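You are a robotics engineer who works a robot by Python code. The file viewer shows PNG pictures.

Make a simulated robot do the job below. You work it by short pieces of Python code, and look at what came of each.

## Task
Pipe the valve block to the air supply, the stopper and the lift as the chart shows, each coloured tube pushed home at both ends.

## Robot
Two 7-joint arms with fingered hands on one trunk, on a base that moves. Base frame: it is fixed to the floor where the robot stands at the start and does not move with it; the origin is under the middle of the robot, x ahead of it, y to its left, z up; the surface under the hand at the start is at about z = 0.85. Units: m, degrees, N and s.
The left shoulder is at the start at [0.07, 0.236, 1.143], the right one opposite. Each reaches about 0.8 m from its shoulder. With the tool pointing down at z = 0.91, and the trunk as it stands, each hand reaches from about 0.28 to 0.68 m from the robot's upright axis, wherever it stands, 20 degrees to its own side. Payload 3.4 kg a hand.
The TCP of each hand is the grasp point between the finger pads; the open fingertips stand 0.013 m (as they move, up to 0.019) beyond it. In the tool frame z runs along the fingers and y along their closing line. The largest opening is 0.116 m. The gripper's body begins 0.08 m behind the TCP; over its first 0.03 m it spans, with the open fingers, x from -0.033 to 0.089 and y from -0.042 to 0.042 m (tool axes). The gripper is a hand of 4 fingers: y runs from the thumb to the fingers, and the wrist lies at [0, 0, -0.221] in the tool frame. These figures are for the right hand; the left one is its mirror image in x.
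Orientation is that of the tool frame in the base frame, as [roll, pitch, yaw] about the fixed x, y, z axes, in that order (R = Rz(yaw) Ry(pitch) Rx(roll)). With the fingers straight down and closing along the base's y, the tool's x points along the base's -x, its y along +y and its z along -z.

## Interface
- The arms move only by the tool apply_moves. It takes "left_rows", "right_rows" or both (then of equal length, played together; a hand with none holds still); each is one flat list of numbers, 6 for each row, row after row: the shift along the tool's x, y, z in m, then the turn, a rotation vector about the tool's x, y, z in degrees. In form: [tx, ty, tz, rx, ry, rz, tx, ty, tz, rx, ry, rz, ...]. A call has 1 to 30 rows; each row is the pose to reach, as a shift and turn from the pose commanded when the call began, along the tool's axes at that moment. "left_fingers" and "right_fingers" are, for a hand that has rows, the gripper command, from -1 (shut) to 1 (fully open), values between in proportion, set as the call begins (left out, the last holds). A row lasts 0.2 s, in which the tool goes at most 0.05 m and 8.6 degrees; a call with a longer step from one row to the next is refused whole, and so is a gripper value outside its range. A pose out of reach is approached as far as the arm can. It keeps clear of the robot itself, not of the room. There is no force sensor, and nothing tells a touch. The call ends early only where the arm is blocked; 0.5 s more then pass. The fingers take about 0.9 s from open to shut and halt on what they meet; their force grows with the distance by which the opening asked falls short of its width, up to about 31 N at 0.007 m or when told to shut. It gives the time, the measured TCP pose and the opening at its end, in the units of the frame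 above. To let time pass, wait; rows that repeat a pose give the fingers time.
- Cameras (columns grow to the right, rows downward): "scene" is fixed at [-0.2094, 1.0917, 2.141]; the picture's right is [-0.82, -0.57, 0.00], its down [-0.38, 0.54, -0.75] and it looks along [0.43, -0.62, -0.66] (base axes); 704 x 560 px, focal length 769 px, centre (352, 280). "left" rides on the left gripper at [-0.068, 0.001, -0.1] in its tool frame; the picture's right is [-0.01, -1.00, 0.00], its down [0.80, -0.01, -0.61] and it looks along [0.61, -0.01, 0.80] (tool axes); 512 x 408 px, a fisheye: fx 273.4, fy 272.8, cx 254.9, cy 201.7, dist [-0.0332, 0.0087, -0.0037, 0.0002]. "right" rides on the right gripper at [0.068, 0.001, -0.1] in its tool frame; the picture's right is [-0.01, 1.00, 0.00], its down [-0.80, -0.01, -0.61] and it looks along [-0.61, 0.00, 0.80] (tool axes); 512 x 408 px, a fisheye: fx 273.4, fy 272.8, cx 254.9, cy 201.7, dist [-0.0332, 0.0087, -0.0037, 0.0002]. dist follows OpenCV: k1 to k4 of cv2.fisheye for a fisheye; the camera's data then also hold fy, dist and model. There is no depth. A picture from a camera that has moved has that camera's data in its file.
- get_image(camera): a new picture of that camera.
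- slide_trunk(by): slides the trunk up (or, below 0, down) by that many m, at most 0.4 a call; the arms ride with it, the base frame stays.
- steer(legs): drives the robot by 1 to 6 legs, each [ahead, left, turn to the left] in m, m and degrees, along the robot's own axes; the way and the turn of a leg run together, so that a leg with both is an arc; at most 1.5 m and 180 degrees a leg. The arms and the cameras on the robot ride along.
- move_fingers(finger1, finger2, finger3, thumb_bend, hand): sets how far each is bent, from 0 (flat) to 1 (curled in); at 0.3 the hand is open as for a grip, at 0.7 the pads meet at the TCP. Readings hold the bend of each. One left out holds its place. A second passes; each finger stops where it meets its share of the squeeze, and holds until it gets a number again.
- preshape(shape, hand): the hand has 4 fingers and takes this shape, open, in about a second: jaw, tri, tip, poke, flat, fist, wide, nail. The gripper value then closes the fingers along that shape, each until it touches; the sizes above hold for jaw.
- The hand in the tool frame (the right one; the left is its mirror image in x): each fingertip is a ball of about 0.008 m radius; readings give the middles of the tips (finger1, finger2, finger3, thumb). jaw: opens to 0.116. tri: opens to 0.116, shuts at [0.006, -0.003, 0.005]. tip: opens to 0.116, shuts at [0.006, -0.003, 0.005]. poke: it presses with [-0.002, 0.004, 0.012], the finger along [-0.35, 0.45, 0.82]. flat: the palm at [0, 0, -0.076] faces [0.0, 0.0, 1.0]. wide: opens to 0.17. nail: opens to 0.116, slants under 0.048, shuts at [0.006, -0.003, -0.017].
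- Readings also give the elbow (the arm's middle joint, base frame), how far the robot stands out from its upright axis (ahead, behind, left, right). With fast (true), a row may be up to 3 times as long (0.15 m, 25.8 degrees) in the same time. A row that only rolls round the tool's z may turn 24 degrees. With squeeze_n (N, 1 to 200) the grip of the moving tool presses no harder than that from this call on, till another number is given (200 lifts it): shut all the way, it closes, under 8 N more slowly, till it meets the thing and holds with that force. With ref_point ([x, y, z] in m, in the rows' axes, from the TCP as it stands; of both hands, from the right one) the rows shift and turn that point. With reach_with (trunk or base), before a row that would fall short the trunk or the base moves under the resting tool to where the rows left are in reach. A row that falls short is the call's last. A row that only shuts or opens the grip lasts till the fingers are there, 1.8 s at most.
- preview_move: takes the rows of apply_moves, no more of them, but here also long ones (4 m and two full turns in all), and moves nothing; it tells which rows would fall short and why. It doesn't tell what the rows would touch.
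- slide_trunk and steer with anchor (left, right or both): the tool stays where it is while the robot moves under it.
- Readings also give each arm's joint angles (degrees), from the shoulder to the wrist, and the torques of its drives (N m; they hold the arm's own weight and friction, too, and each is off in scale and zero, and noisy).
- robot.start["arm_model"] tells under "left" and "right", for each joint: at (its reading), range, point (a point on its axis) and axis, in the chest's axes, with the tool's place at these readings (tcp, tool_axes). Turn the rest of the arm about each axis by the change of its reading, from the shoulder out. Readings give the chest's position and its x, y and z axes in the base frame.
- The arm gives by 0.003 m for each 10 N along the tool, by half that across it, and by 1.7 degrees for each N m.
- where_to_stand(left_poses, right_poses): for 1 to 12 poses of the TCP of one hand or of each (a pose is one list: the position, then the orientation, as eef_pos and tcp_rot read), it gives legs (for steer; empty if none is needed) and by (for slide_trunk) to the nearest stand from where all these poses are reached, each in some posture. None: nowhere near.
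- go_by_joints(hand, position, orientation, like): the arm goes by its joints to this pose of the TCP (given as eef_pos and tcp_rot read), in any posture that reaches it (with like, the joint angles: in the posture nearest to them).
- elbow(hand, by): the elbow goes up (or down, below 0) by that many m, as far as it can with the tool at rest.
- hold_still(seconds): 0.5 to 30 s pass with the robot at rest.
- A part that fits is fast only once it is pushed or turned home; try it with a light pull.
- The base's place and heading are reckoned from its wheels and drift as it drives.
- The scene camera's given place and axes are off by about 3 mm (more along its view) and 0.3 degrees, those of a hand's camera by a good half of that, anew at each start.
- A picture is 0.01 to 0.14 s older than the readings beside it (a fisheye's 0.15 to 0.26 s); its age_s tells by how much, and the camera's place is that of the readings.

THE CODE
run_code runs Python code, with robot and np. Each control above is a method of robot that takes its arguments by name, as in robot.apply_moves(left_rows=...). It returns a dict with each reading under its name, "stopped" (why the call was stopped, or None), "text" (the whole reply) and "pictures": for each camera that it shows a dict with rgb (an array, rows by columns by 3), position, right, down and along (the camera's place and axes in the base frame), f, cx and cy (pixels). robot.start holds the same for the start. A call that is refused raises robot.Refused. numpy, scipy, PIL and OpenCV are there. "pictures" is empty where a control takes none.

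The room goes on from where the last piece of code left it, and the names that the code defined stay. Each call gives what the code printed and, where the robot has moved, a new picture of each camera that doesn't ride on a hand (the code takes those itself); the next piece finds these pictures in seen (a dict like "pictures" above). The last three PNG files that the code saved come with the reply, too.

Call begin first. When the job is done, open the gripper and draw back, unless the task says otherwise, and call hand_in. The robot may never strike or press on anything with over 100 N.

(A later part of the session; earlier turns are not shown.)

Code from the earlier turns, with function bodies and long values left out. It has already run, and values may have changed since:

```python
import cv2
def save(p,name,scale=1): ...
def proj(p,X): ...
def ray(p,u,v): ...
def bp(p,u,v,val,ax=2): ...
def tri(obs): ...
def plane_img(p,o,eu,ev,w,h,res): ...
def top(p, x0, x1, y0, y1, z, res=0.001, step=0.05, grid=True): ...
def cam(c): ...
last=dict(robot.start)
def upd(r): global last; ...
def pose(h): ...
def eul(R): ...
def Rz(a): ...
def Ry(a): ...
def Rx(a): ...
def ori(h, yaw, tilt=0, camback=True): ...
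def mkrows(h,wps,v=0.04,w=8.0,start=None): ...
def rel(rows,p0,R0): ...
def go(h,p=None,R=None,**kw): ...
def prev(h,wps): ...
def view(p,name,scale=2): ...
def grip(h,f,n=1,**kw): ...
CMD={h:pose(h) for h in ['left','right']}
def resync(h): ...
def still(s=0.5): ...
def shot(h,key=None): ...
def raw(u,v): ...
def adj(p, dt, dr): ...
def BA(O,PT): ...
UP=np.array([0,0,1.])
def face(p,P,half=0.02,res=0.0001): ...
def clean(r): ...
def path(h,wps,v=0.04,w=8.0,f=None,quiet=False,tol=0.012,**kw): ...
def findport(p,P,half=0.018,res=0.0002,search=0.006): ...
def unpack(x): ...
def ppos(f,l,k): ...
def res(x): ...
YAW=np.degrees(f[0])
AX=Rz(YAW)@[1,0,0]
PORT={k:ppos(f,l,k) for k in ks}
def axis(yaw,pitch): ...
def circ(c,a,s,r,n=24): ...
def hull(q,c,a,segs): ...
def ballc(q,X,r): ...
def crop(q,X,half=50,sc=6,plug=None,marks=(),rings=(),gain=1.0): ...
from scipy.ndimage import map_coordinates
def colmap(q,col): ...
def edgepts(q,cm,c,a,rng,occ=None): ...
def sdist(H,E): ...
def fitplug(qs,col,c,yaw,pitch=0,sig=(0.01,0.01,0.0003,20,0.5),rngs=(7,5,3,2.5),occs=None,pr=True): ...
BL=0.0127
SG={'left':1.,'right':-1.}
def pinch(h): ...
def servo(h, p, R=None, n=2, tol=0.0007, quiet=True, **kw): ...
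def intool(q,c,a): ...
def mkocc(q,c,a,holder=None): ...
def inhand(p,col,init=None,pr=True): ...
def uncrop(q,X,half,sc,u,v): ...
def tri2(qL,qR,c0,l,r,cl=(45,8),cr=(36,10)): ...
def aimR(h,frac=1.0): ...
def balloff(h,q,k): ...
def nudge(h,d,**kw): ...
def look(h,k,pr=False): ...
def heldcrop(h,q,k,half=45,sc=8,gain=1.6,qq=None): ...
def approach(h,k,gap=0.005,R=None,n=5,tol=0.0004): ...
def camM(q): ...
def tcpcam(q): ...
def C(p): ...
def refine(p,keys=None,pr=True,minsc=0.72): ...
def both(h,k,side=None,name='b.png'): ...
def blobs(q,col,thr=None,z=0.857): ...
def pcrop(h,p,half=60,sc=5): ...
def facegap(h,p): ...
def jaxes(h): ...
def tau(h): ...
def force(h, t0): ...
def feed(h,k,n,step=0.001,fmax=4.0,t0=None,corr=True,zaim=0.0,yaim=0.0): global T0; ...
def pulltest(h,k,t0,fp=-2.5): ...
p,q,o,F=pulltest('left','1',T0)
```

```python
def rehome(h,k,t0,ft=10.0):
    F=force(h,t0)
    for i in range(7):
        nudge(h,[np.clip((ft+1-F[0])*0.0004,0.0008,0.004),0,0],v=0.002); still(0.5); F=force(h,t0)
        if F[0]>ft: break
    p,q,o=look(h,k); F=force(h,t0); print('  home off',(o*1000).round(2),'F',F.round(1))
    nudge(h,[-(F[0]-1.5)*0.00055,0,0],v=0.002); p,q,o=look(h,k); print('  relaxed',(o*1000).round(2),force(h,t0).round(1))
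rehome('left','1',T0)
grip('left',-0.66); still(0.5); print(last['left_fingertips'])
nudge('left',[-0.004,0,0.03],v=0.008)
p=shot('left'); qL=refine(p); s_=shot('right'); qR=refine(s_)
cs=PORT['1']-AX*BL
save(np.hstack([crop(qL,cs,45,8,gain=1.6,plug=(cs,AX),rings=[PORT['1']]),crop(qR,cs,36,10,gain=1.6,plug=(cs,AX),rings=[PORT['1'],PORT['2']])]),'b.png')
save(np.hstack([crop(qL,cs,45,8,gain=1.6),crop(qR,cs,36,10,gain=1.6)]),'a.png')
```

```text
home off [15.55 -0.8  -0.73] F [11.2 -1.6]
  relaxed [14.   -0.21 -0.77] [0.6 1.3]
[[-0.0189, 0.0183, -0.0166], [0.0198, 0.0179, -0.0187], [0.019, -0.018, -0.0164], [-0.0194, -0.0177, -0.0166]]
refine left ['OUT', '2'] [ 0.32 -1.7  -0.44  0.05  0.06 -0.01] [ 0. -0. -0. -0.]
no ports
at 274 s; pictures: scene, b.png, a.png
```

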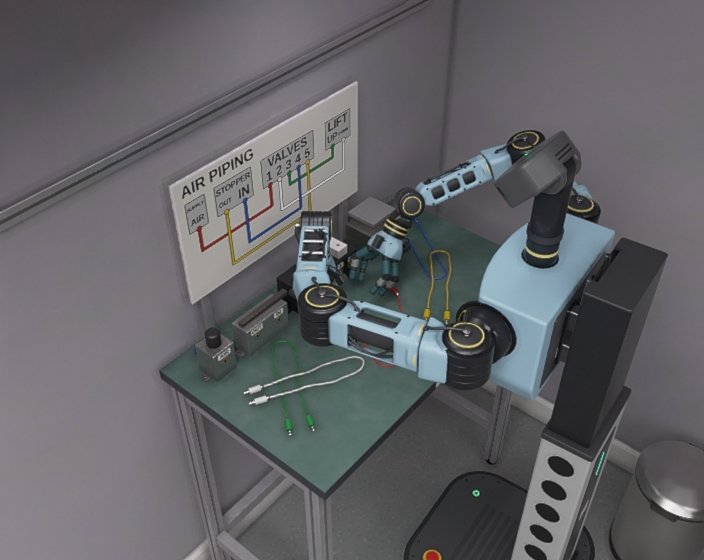

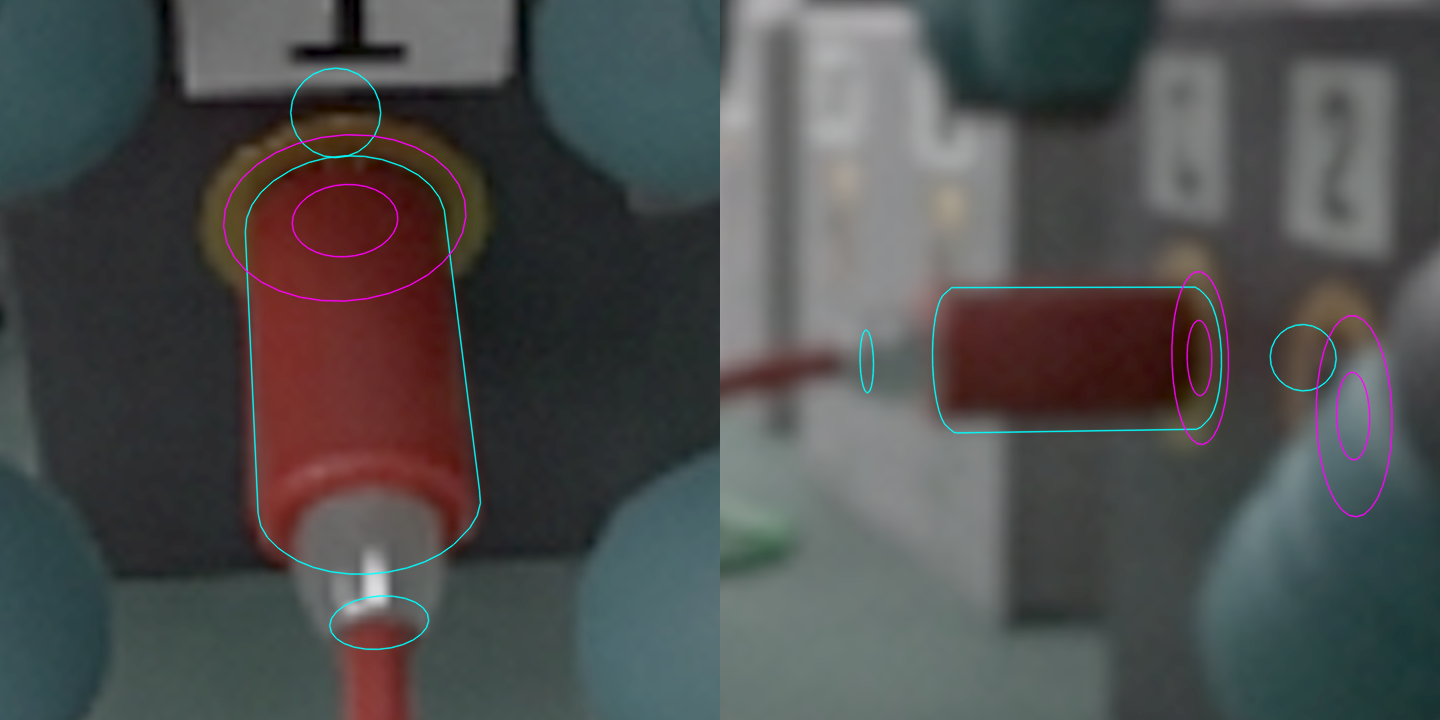

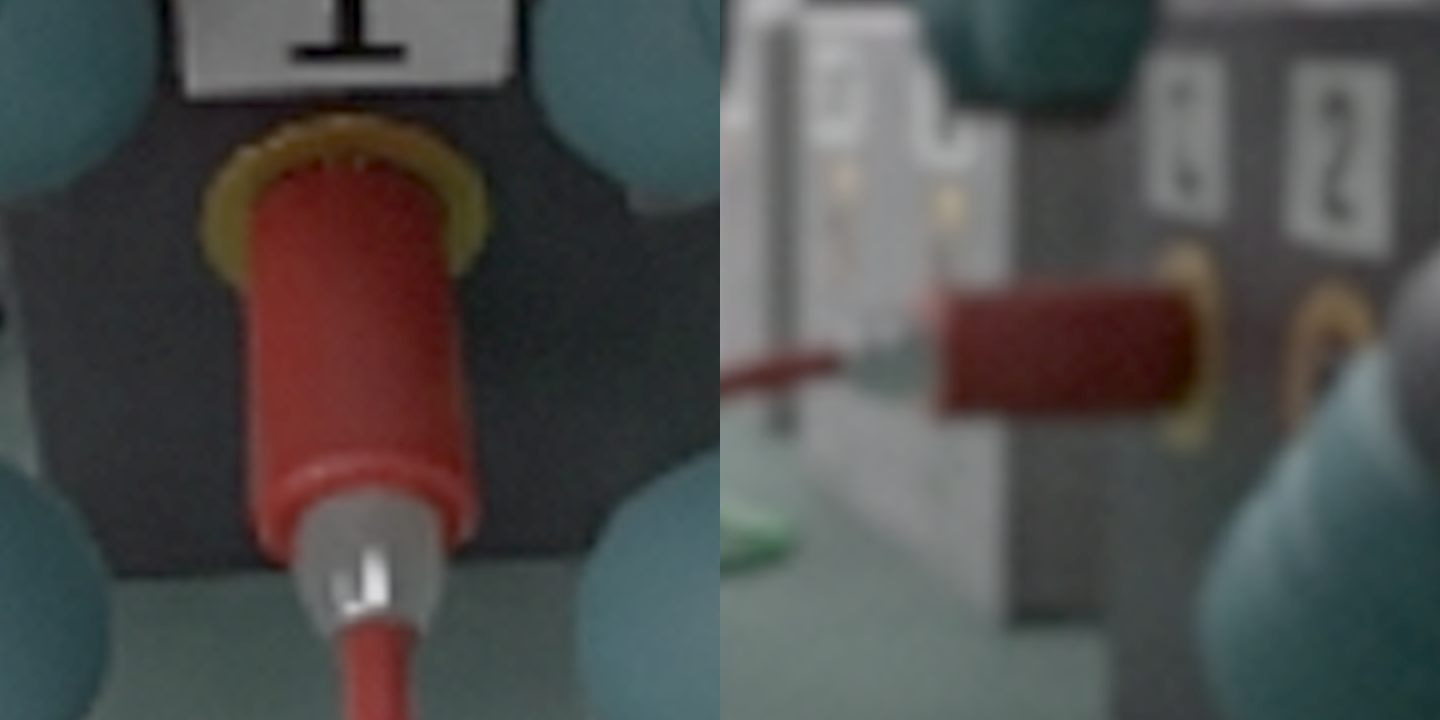

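```python
def PN(h): return np.array([0.019*SG[h],0,-0.0175])
ZC=0.8432
def vw(p,name,scale=2): save(np.ascontiguousarray(p['rgb'][::-1,::-1]),name,scale)
def tablefit(p,col,c,yw,rngs=(7,5,3,2.5),pr=True):
    q=C(p); c=np.array([c[0],c[1],0.857])
    c,yw,pt=fitplug([q],col,c,yw,occs=[mkocc(q,c,axis(yw,0),p)],rngs=rngs,pr=False)
    c[2]=0.857
    c,yw,pt=fitplug([q],col,c,yw,occs=[mkocc(q,c,axis(yw,0),p)],rngs=(3,2.5),pr=pr)
    return q,c,yw
def hover(h,col,c,yw,dz=0.05,name='a.png',move=True):
    if last[h+'_shape']!='nail': upd(robot.preshape(shape='nail',hand=h))
    R=ori(h,yw,0); T=np.array([c[0],c[1],0.8605+dz])-R@PN(h)-axis(yw,0)*0.012
    r=go(h,T,R,f=-0.35,v=0.03,quiet=True); p=shot(h); q=C(p)
    bl=[b for b in blobs(q,col) if b[2]>40 and np.linalg.norm(b[0][:2]-np.array(c[:2]))<0.025]
    if bl:
        b=min(bl,key=lambda b:np.linalg.norm(b[0][:2]-np.array(c[:2]))); c=b[0]; yw=yw+((b[1]-yw+90)%180-90)
    q,c,yw=tablefit(p,col,c,yw)
    im=np.ascontiguousarray(p['rgb'][::-1,::-1]); im=cv2.resize(im,None,fx=1.75,fy=1.75,interpolation=cv2.INTER_CUBIC)
    save(np.hstack([im,crop(q,c,51,7,plug=(c,axis(yw,0)),gain=1.4)]),name)
    return c,yw
def descend(h,col,c,yw,name='b.png',s=0.0205):
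    R=ori(h,yw,0); a=axis(yw,0); T=c-a*s; T[2]=ZC
    servo(h,T+[0,0,0.012],R,f=-0.6,v=0.015)
    p=shot(h); q,c,yw=tablefit(p,col,c,yw,rngs=(5,3)); ims=[crop(q,c,55,5,plug=(c,axis(yw,0)),gain=1.4)]
    P,Rr=q['tcp']; a=axis(yw,0); T=c-a*s; T[2]=ZC+0.002
    go(h,CMD[h][0]+(T-P),ori(h,yw,0),v=0.004,quiet=True)
    for i in range(3):
        p=shot(h); q,c2,yw2=tablefit(p,col,c,yw,rngs=(4,3),pr=False); P,Rr=q['tcp']; ct=Rr.T@(c2-P); z=(P[2]+p['tcp'][0][2])/2
        print(' in tool',(ct*1000).round(1),'yaw %.1f'%(yw2-yw),'z %.4f cmd %.4f'%(z,CMD[h][0][2]))
        d=Rr@np.array([0,ct[1]-YMID[h],0]); d[2]=(ZC-0.0003-z) if i==0 else min(0,max(-0.001,ZC-z))
        if i>0 and abs(ct[1]-YMID[h])<0.0007 and z<ZC+0.0006: break
        if i<2: go(h,CMD[h][0]+d,None,v=0.003,quiet=True)
    ims.append(crop(q,c2,55,5,plug=(c2,axis(yw2,0)),gain=1.4)); save(np.hstack(ims),name)
    return c2,yw2
YMID={'left':-0.0003,'right':0.0}
def close(h,lift=0.03,name='c.png'):
    grip(h,-1,squeeze_n=10); still(1.0); print(last[h+'_fingertips'])
    go(h,CMD[h][0]+[0,0,lift],None,v=0.007,quiet=True)
    p=shot(h); print(p['tips'][1:3].ravel()); save(pcrop(h,p,55,7),name); return p
go('left',[0.58,0.06,0.96],ori('left',YAW,0),v=0.02,quiet=True)
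path('right',[([0.57,-0.13,0.95],ori('right',60,30)),([0.47,-0.33,1.02],ori('right',-5,5))],quiet=True)
go('left',[0.53,-0.07,0.94],ori('left',-29,0),quiet=True)
c,yw=hover('left','red',[0.549,-0.108],-29)
c,yw=descend('left','red',c,yw)
```

```text
fit [ 0.5468 -0.1056  0.857 ] [-26.5  -0. ] n [62] bias [0.04] med 0.69px
left servo err [ 0.4  0.1 -0.6] cmd-p [ 0.4  0.3 -1.2]
fit [ 0.5437 -0.1037  0.857 ] [-31.1   0. ] n [80] bias [0.11] med 0.92px
 in tool [18.9  1.3 -9.3] yaw -4.3 z 0.8475 cmd 0.8450
 in tool [21.5  3.  -7.4] yaw -1.6 z 0.8480 cmd 0.8404
 in tool [ 18.5  -4.9 -10.9] yaw 9.0 z 0.8475 cmd 0.8394
at 290 s; pictures: scene, a.png, b.png
```

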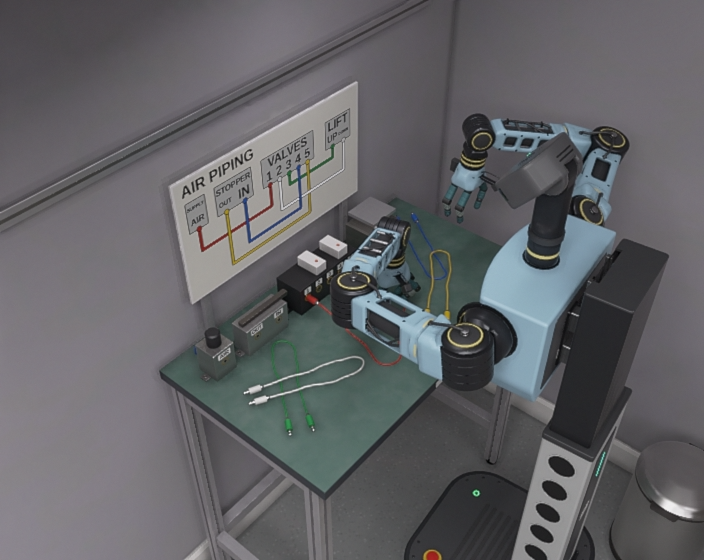

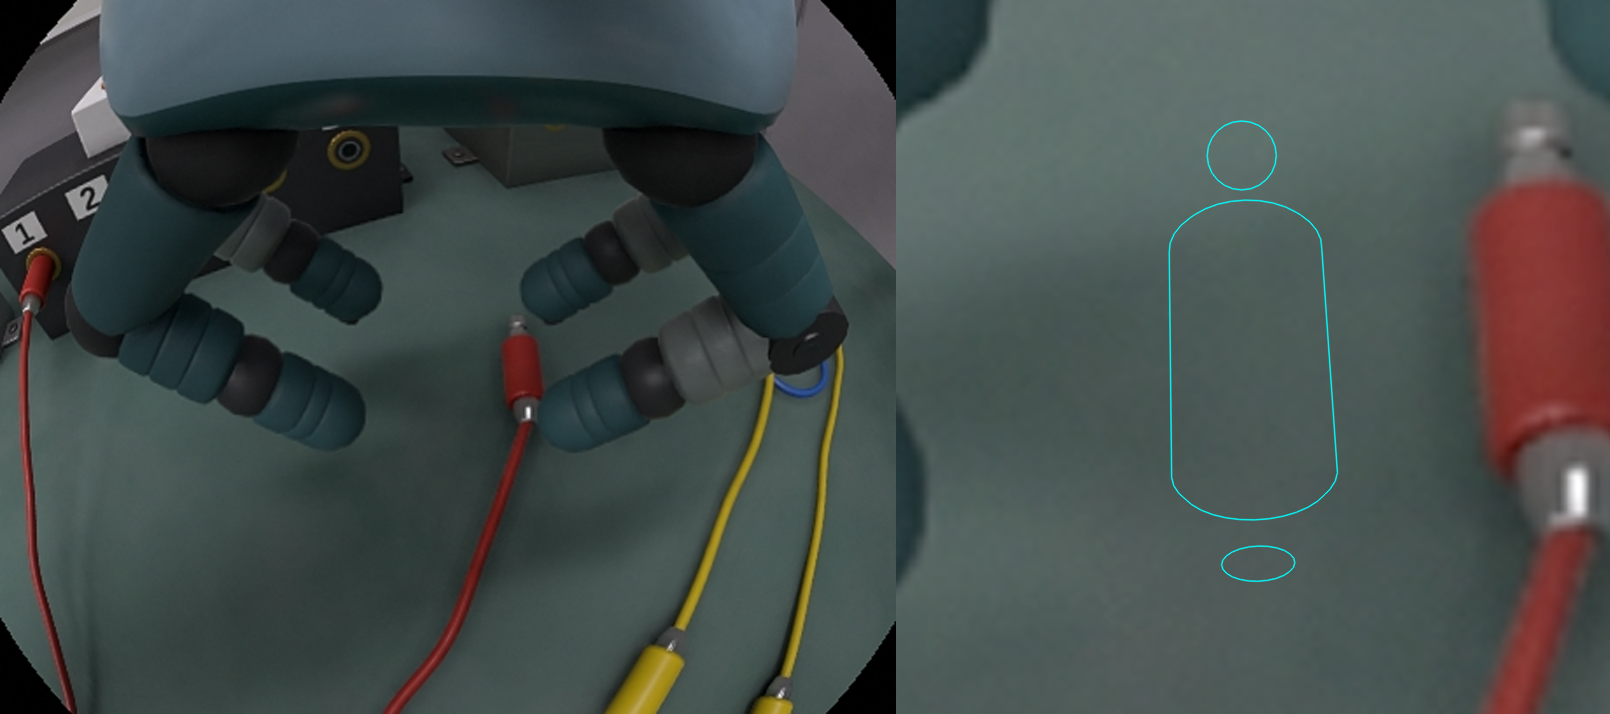

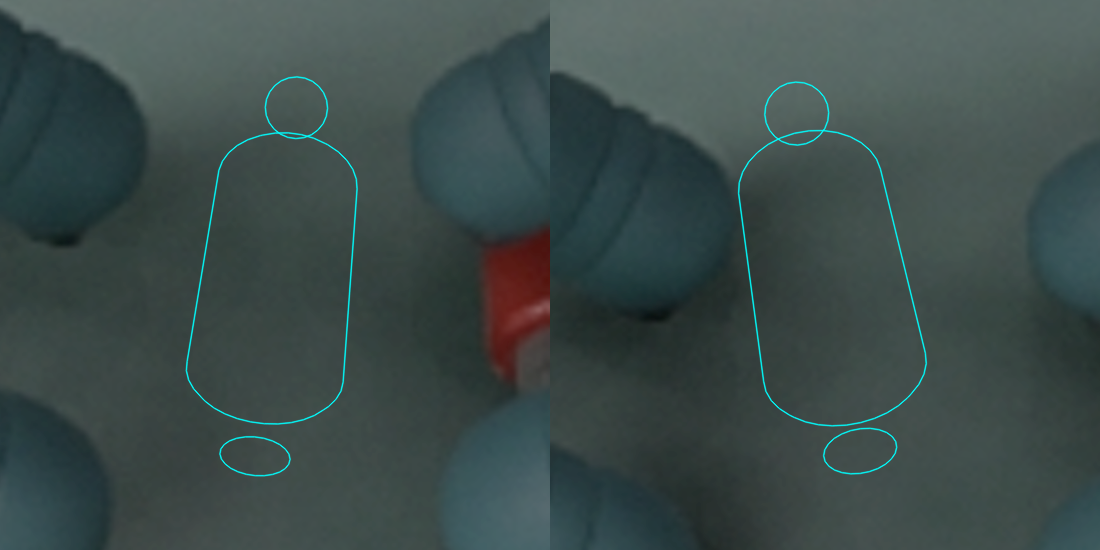

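```python
go('left',CMD['left'][0]+[0,0,0.055],None,v=0.012,quiet=True)
THR={'red':0.2,'green':0.14,'blue':0.14,'yellow':0.2,'white':0.5}
def fill(q,col,c,a):
    pts=np.array([c+a*s+UP*0.005 for s in np.linspace(-0.009,0.009,10)]); uv=proj(q,pts)
    return (map_coordinates(colmap(q,col),[uv[:,1],uv[:,0]],order=1)>THR[col]*0.8).mean()
def tablefit(p,col,c,yw,rngs=(7,5,3,2.5),pr=True):
    q=C(p); c=np.array([c[0],c[1],0.857])
    c,yw,pt=fitplug([q],col,c,yw,occs=[mkocc(q,c,axis(yw,0),p)],rngs=rngs,pr=False)
    c[2]=0.857
    c,yw,pt=fitplug([q],col,c,yw,occs=[mkocc(q,c,axis(yw,0),p)],rngs=(3,2.5),pr=pr)
    if fill(q,col,c,axis(yw,0))<0.7:
        save(crop(q,c,80,4,plug=(c,axis(yw,0)),gain=1.4),'fail.png'); raise RuntimeError('fit is not on the plug')
    return q,c,yw
def hover(h,col,c,yw,dz=0.05,name='a.png',rad=0.04):
    if last[h+'_shape']!='nail': upd(robot.preshape(shape='nail',hand=h))
    R=ori(h,yw,0); T=np.array([c[0],c[1],0.8605+dz])-R@PN(h)-axis(yw,0)*0.012
    r=go(h,T,R,f=-0.35,v=0.03,quiet=True); p=shot(h); q=C(p)
    im=np.ascontiguousarray(p['rgb'][::-1,::-1]); im=cv2.resize(im,None,fx=1.75,fy=1.75,interpolation=cv2.INTER_CUBIC); save(im,name)
    if r.get('bad'): raise RuntimeError('hover not reached')
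    bl=[b for b in blobs(q,col) if b[2]>40 and np.linalg.norm(b[0][:2]-np.array(c[:2]))<rad]
    if not bl: raise RuntimeError('no plug near: %s'%blobs(q,col))
    b=min(bl,key=lambda b:np.linalg.norm(b[0][:2]-np.array(c[:2]))); c=b[0]; yw=yw+((b[1]-yw+90)%180-90)
    q,c,yw=tablefit(p,col,c,yw)
    save(np.hstack([im,crop(q,c,51,7,plug=(c,axis(yw,0)),gain=1.4)]),name)
    return c,yw
c,yw=hover('left','red',[0.537,-0.132],-27)
```

```text
Traceback (most recent call last):
  File "code38", line 27, in <module>
    c,yw=hover('left','red',[0.537,-0.132],-27)
         ~~~~~^^^^^^^^^^^^^^^^^^^^^^^^^^^^^^^^^
  File "code38", line 22, in hover
    if not bl: raise RuntimeError('no plug near: %s'%blobs(q,col))
               ^^^^^^^^^^^^^^^^^^^^^^^^^^^^^^^^^^^^^^^^^^^^^^^^^^^
RuntimeError: no plug near: [(array([0.7441, 0.1015, 0.857 ]), np.float64(-166.41511385514715), 123)]
at 293 s; pictures: scene, a.png
```

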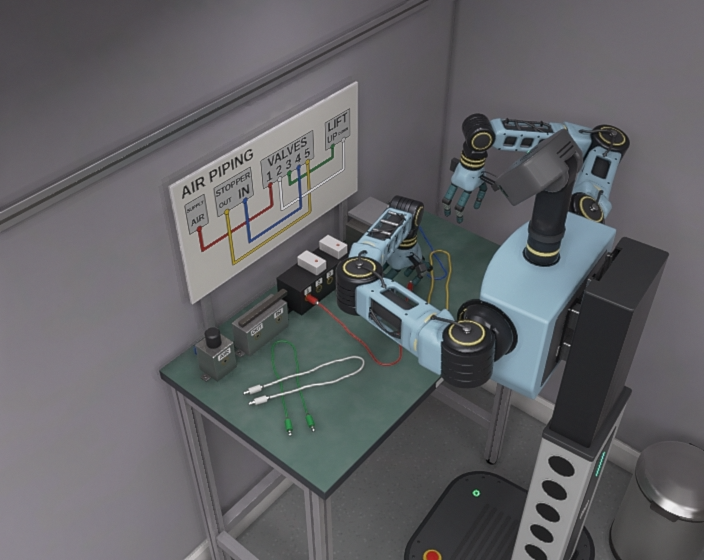

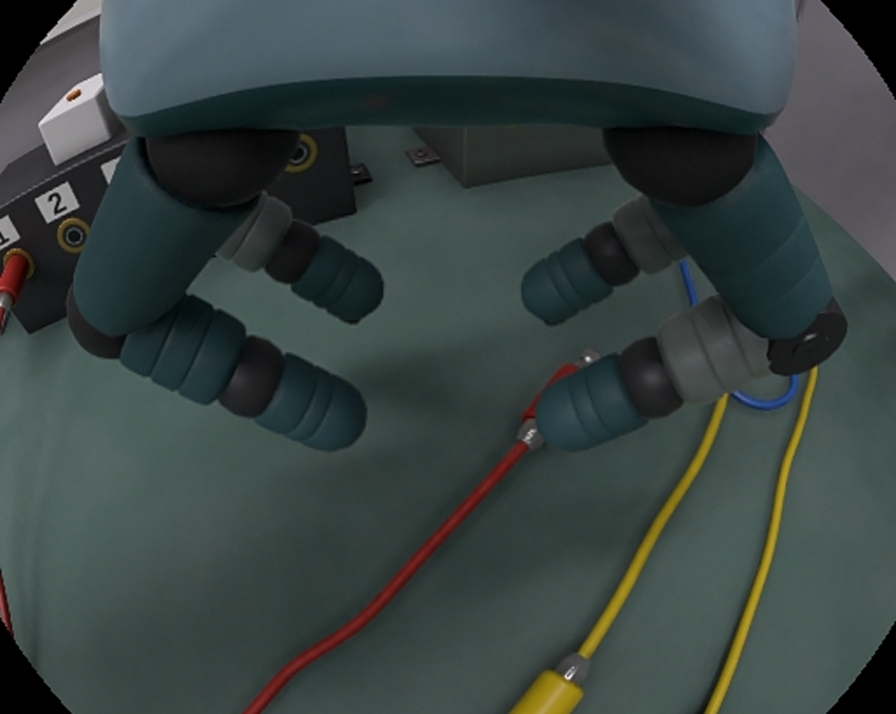

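```python
def pick2(p,tip,nut,scale=1.75):
    q=C(p); f=lambda u,v:bp(q,511-(u+0.5)/scale+0.5,407-(v+0.5)/scale+0.5,0.857)
    t,n=f(*tip),f(*nut); d=t-n; yw=np.degrees(np.arctan2(d[1],d[0])); c=n+d*0.0207/0.0455
    print('plug',c,'yaw %.1f len %.4f'%(yw,np.linalg.norm(d))); return c,yw
p=shot('left'); c,yw=pick2(p,(590,357),(525,443))
c,yw=hover('left','red',c,yw)
```

```text
plug [ 0.509 -0.16   0.857] yaw -65.2 len 0.0449
fit [ 0.5085 -0.1602  0.857 ] [-65.3  -0. ] n [75] bias [-0.56] med 0.14px
at 296 s; pictures: scene, a.png
```

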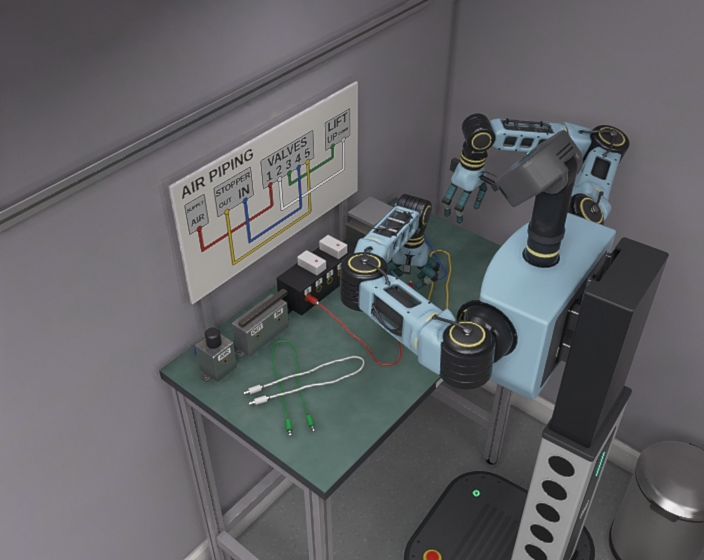

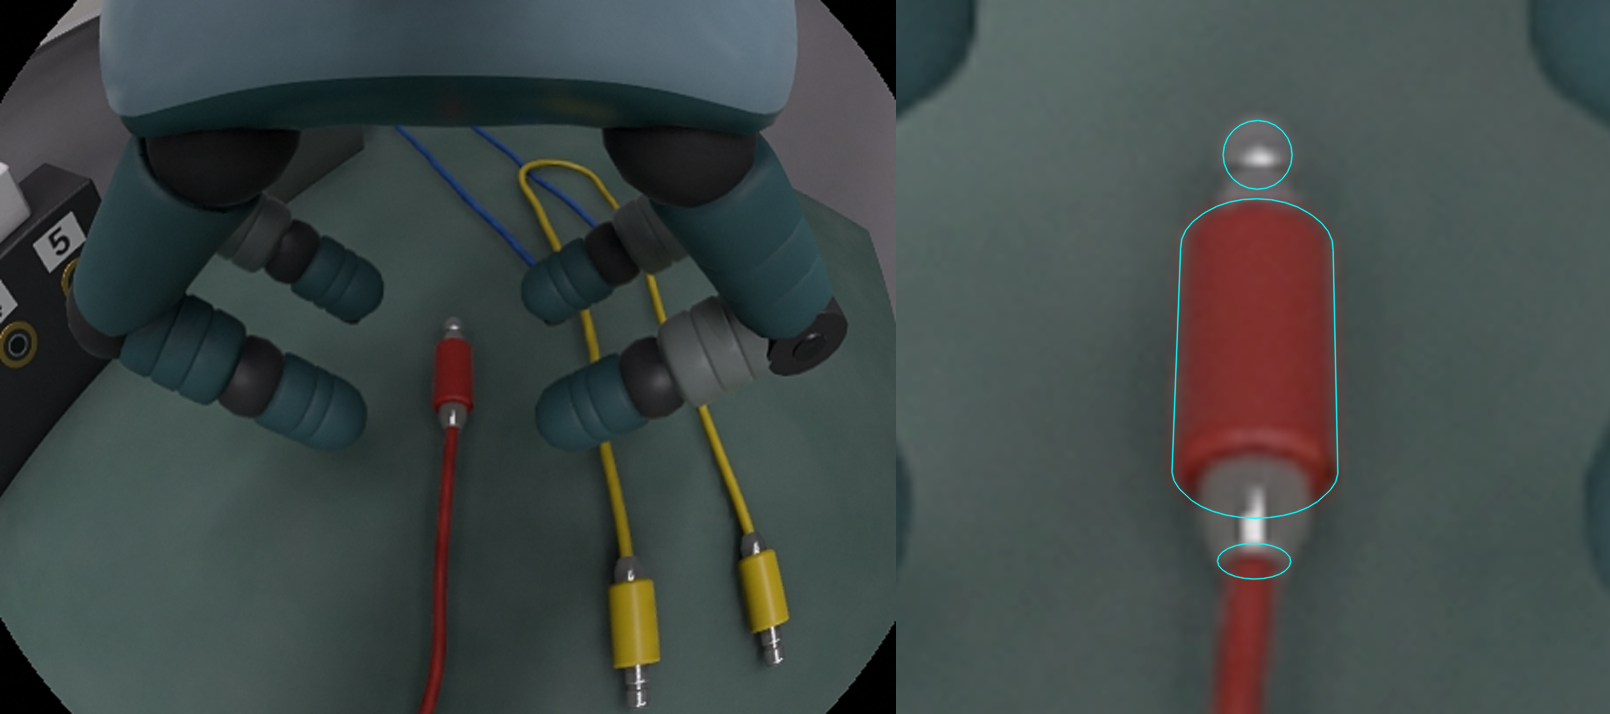

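```python
c,yw=descend('left','red',c,yw)
p=close('left')
```

```text
left servo err [ 0.2 -0.3  0. ] cmd-p [-0.4  1.4 -1.3]
fit [ 0.5091 -0.161   0.8572] [-65.7   0.7] n [95] bias [-0.96] med 0.23px
 in tool [ 20.5  -0.9 -13.3] yaw 0.1 z 0.8436 cmd 0.8433
 in tool [ 20.8  -0.4 -13.6] yaw -0.0 z 0.8443 cmd 0.8426
 in tool [ 20.3   0.2 -13.8] yaw 0.5 z 0.8430 cmd 0.8416
[[-0.0192, 0.0074, -0.0171], [0.019, 0.0119, -0.0189], [0.0191, -0.012, -0.0182], [-0.0184, -0.0061, -0.0172]]
[ 0.0182  0.0119 -0.0168  0.0191 -0.0119 -0.0174]
at 308 s; pictures: scene, b.png, c.png
```

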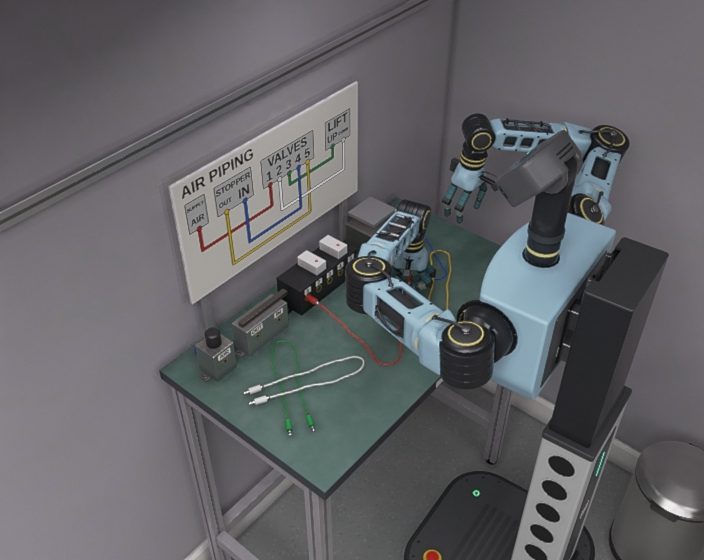

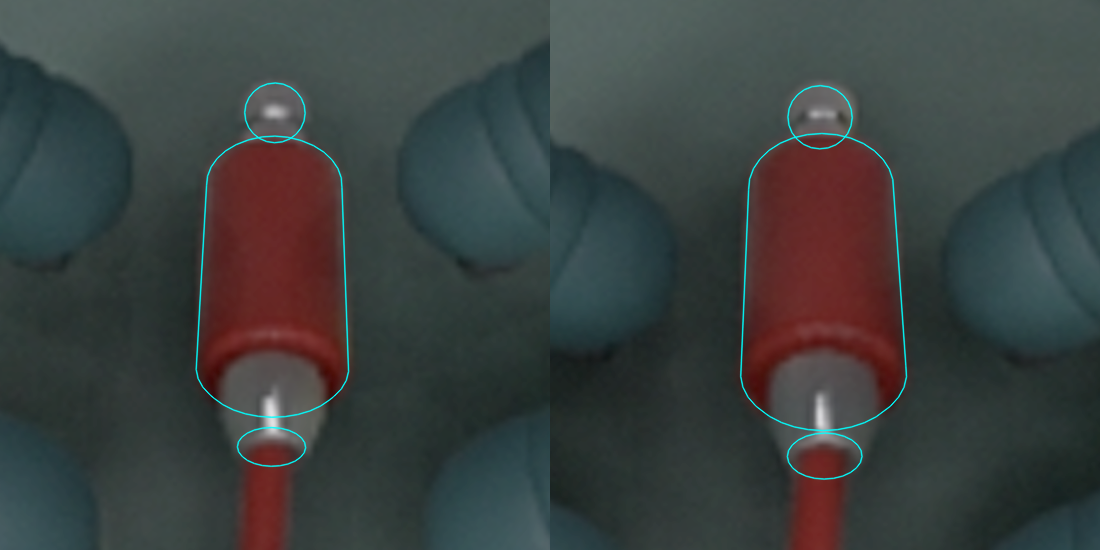

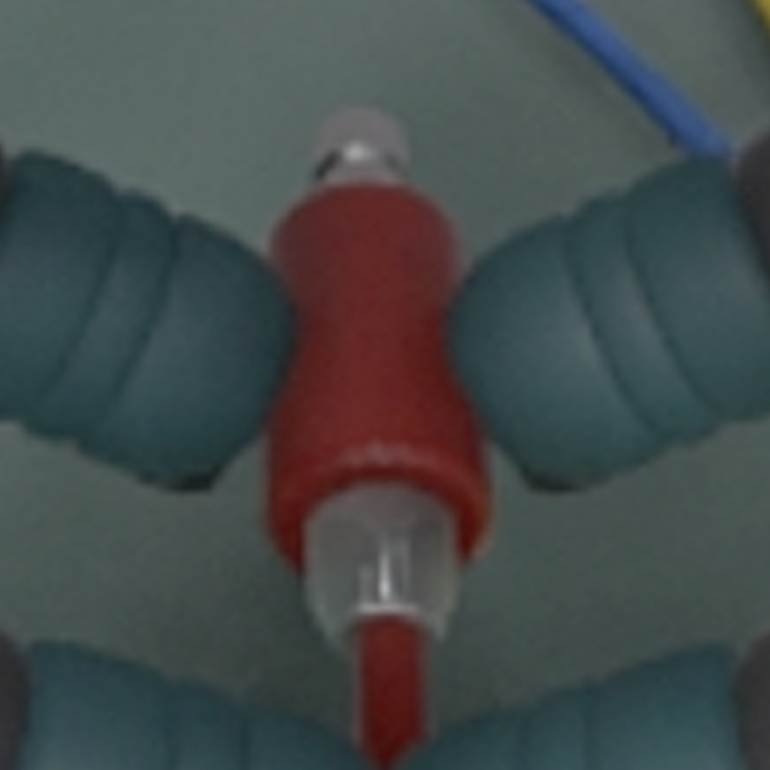

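```python
def laydown(h,c,yw):
    R=ori(h,yw,0); T=np.array([c[0],c[1],0])-axis(yw,0)*0.0205; T[2]=ZC
    servo(h,T+[0,0,0.008],R,v=0.015,n=1); go(h,CMD[h][0]-[0,0,0.0075],None,v=0.004,quiet=True)
    grip(h,-0.62); still(0.8); go(h,CMD[h][0]+[0,0,0.05],None,v=0.012,quiet=True)
wps=[([0.48,-0.10,0.93],ori('left',-40,0)),([0.43,0.05,0.93],ori('left',20,0)),([0.405,0.19,0.90],ori('left',70,0))]
prev('left',wps)
r=path('left',wps,v=0.02,w=6)
if not r.get('bad'):
    laydown('left',[0.412,0.21],70)
    p=shot('left'); vw(p,'a.png')
    go('left',[0.45,0.15,1.05],ori('left',10,0)); p=shot('left'); vw(p,'b.png')
```

```text
every row is in reach
left fingertips at the last pose, as now bent (base frame): [[0.407, 0.171, 0.915], [0.425, 0.205, 0.916], [0.402, 0.213, 0.915], [0.395, 0.175, 0.915]]
left at [0.4047 0.1908 0.9016] [179.9   0.1  70. ] err [-0.3  0.8  1.6] [-0.1 -0.1  0. ] w 0.0002 j [80.9, 66.8, -90.8, 140.8, 80.6, -86.7, 54.3]
left servo err [1.7 1.5 0. ] cmd-p [ 0.4 -0.9 -1.1]
left at [0.45   0.1504 1.0511] [-179.9    0.4    9.9] err [0.  0.4 1.1] [ 0.   0.4 -0.1] w 0.0229 j [96.0, 50.7, -75.4, 125.0, 104.8, -103.4, -3.5]
at 323 s; pictures: scene, a.png, b.png
```

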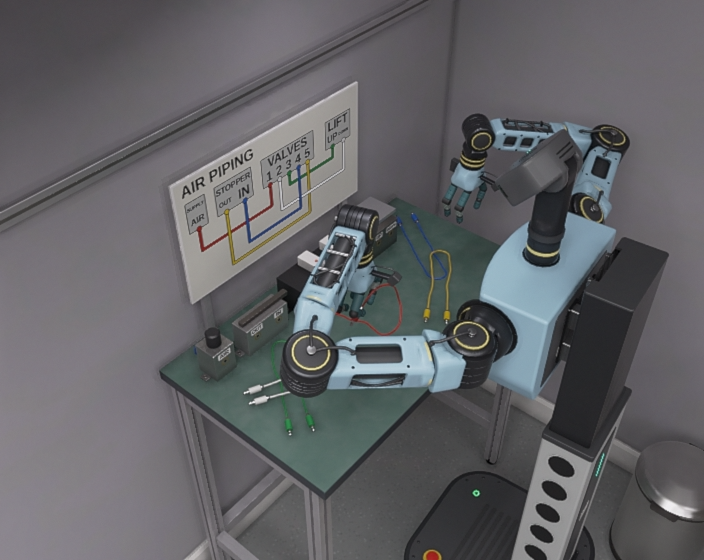

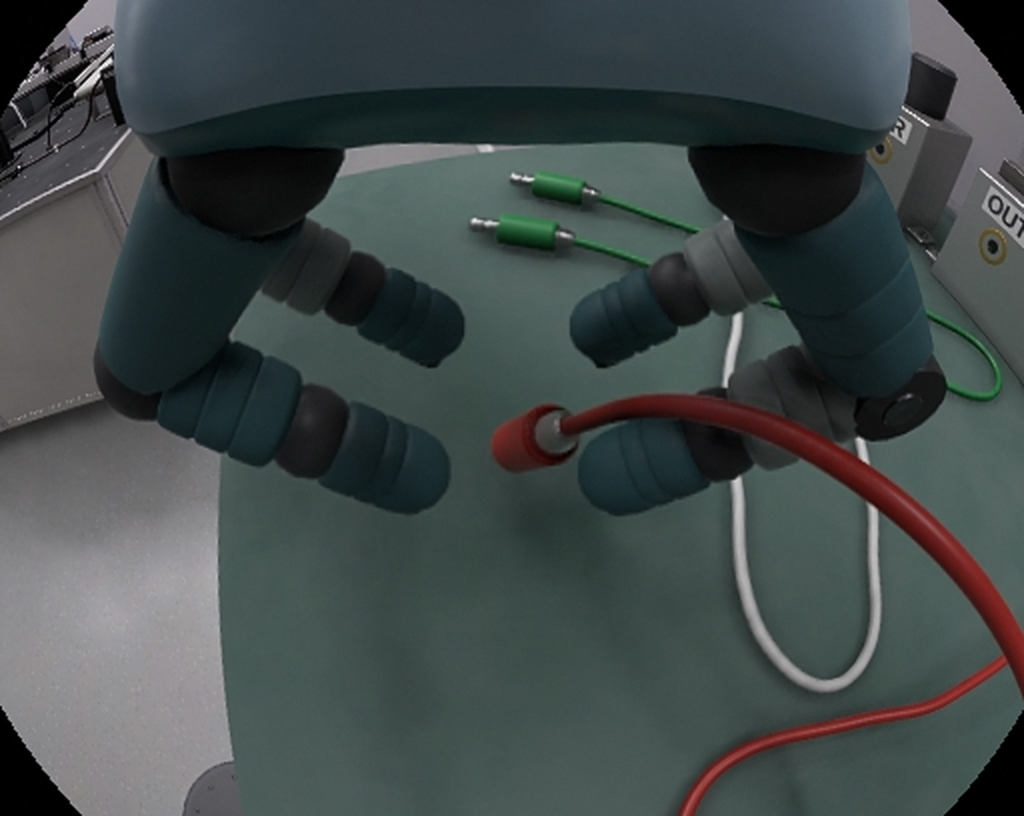

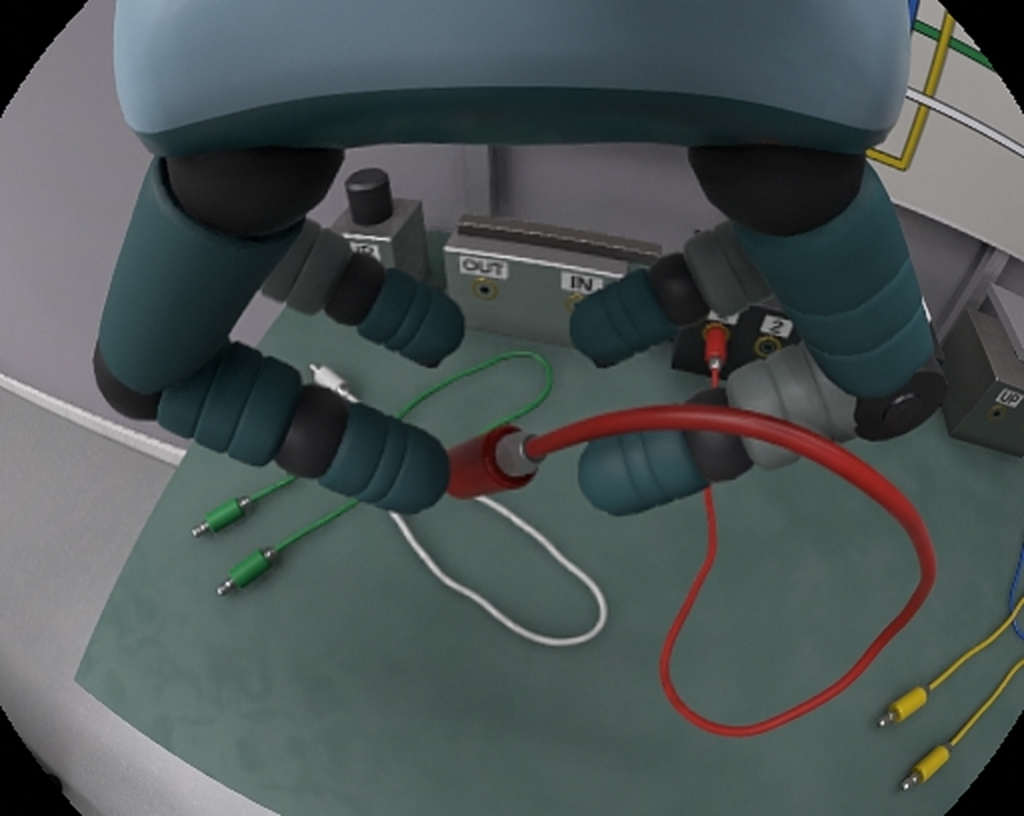

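```python
path('left',[([0.425,0.18,0.95],ori('left',45,0)),([0.41,0.195,0.885],ori('left',65,0))],v=0.015,w=5)
p=shot('left'); vw(p,'a.png',1.5)
go('left',[0.41,0.185,0.86],None,v=0.008)
p=shot('left'); vw(p,'b.png',1.5)
grip('left',0.3); still(1.0)
p=shot('left'); vw(p,'c.png',1.5)
```

```text
left at [0.4098 0.1956 0.8871] [179.8   0.4  64.9] err [-0.2  0.6  2.1] [-0.4 -0.  -0.1] w 0.0229 j [75.8, 67.1, -89.5, 139.1, 76.9, -85.6, 47.4]
left at [0.4093 0.1855 0.8614] [179.9   0.3  64.9] err [-0.7  0.5  1.4] [-0.3  0.  -0.1] w 0.0229 j [78.6, 64.1, -96.8, 137.6, 73.9, -81.9, 49.9]
at 332 s; pictures: scene, a.png, b.png, c.png
```

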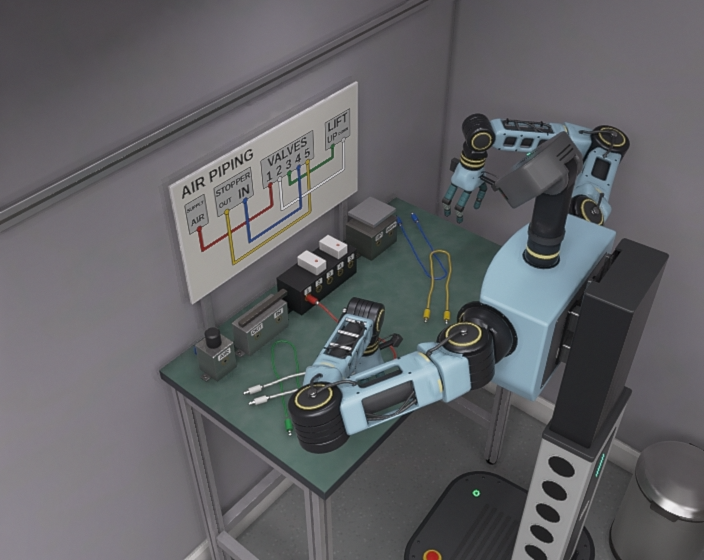

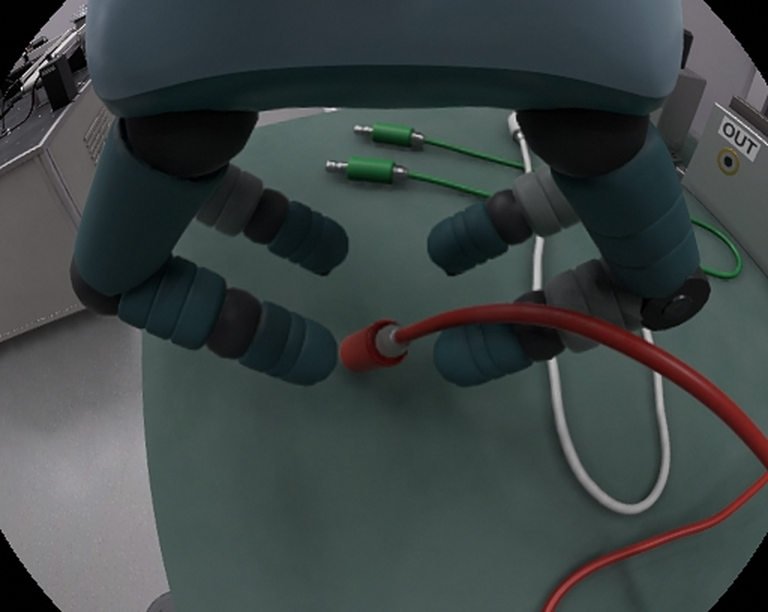

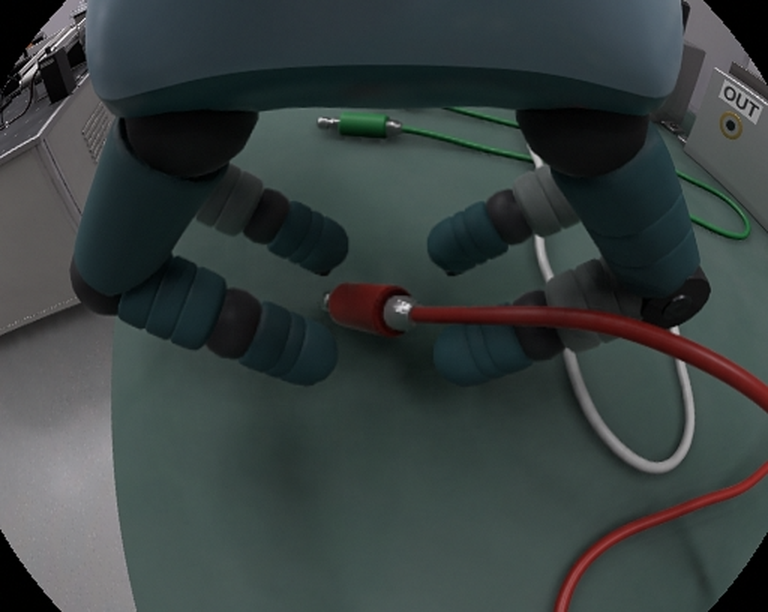

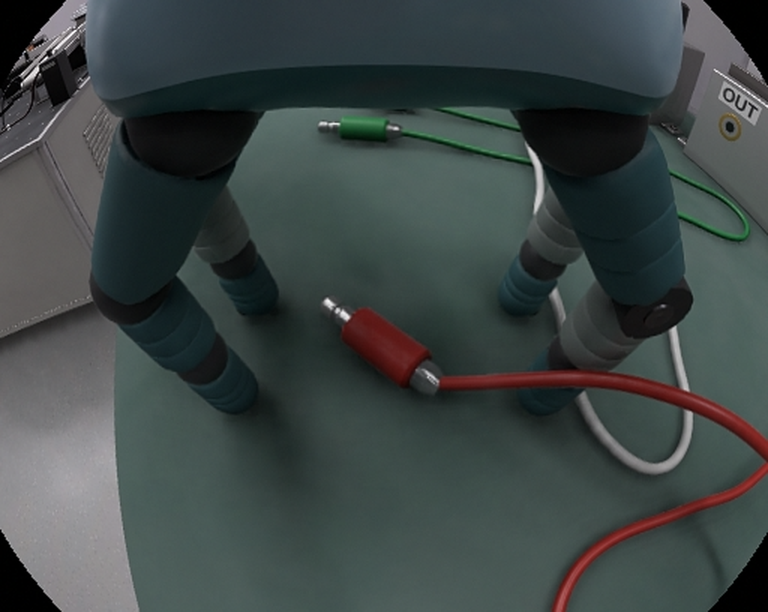

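```python
P0=CMD['left'][0]; a=axis(65,0)
path('left',[(P0+[0,0,0.018],None),(P0+a*0.025+[0,0,0.035],None),(P0+a*0.04+[0,0,0.08],None)],v=0.008)
p=shot('left'); vw(p,'a.png',1.75)
go('left',[0.48,0.22,1.04],ori('left',20,0)); p=shot('left'); vw(p,'b.png',1.75)
```

```text
left at [0.4263 0.2225 0.9396] [-180.     0.1   65. ] err [-0.6  1.2 -0.4] [-0.1  0.   0. ] w 0.0747 j [86.7, 72.1, -87.0, 137.4, 89.3, -90.4, 40.4]
left at [0.4799 0.2192 1.0402] [180.    0.4  19.8] err [-0.1 -0.8  0.2] [-0.1  0.4 -0.2] w 0.0747 j [94.9, 62.0, -76.4, 121.5, 101.8, -104.0, -8.8]
at 338 s; pictures: scene, a.png, b.png
```

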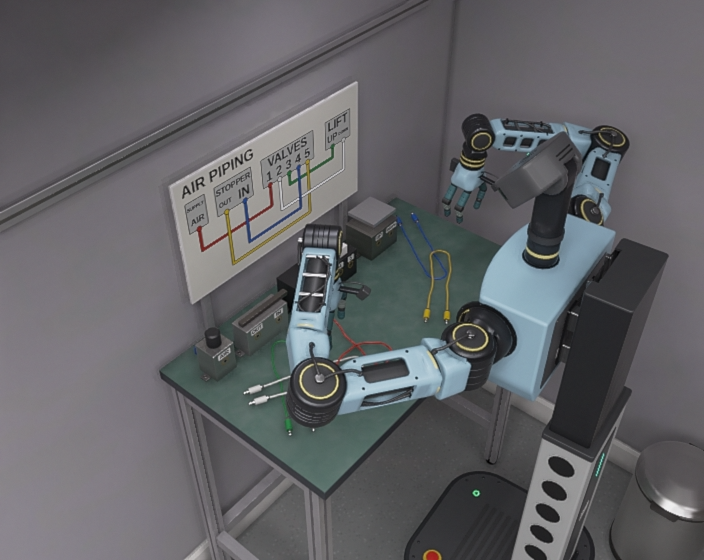

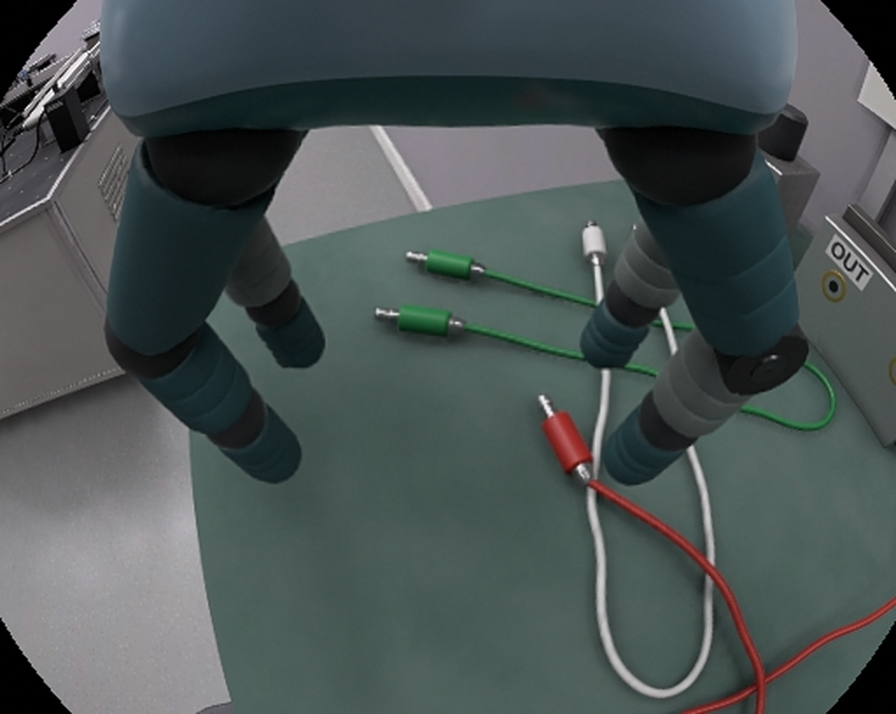

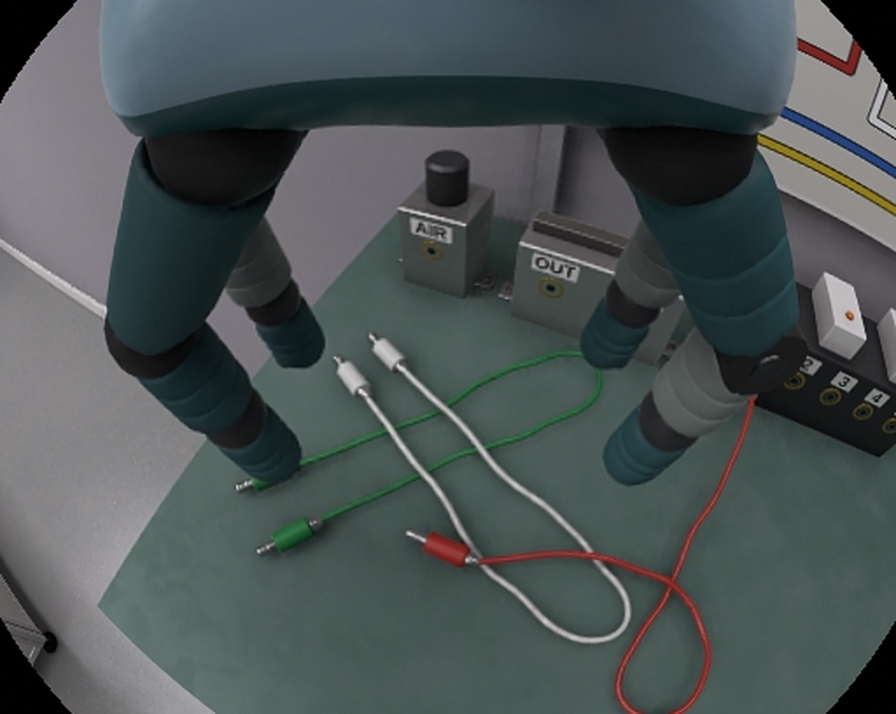

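```python
grip('left',-0.35)
go('left',[0.56,0.28,0.96],ori('left',61,0),quiet=True)
c,yw=hover('left','white',[0.608,0.320],61,rad=0.02)
```

```text
fit [0.6069 0.3167 0.857 ] [59.7 -0. ] n [60] bias [0.08] med 0.07px
at 343 s; pictures: scene, a.png
```

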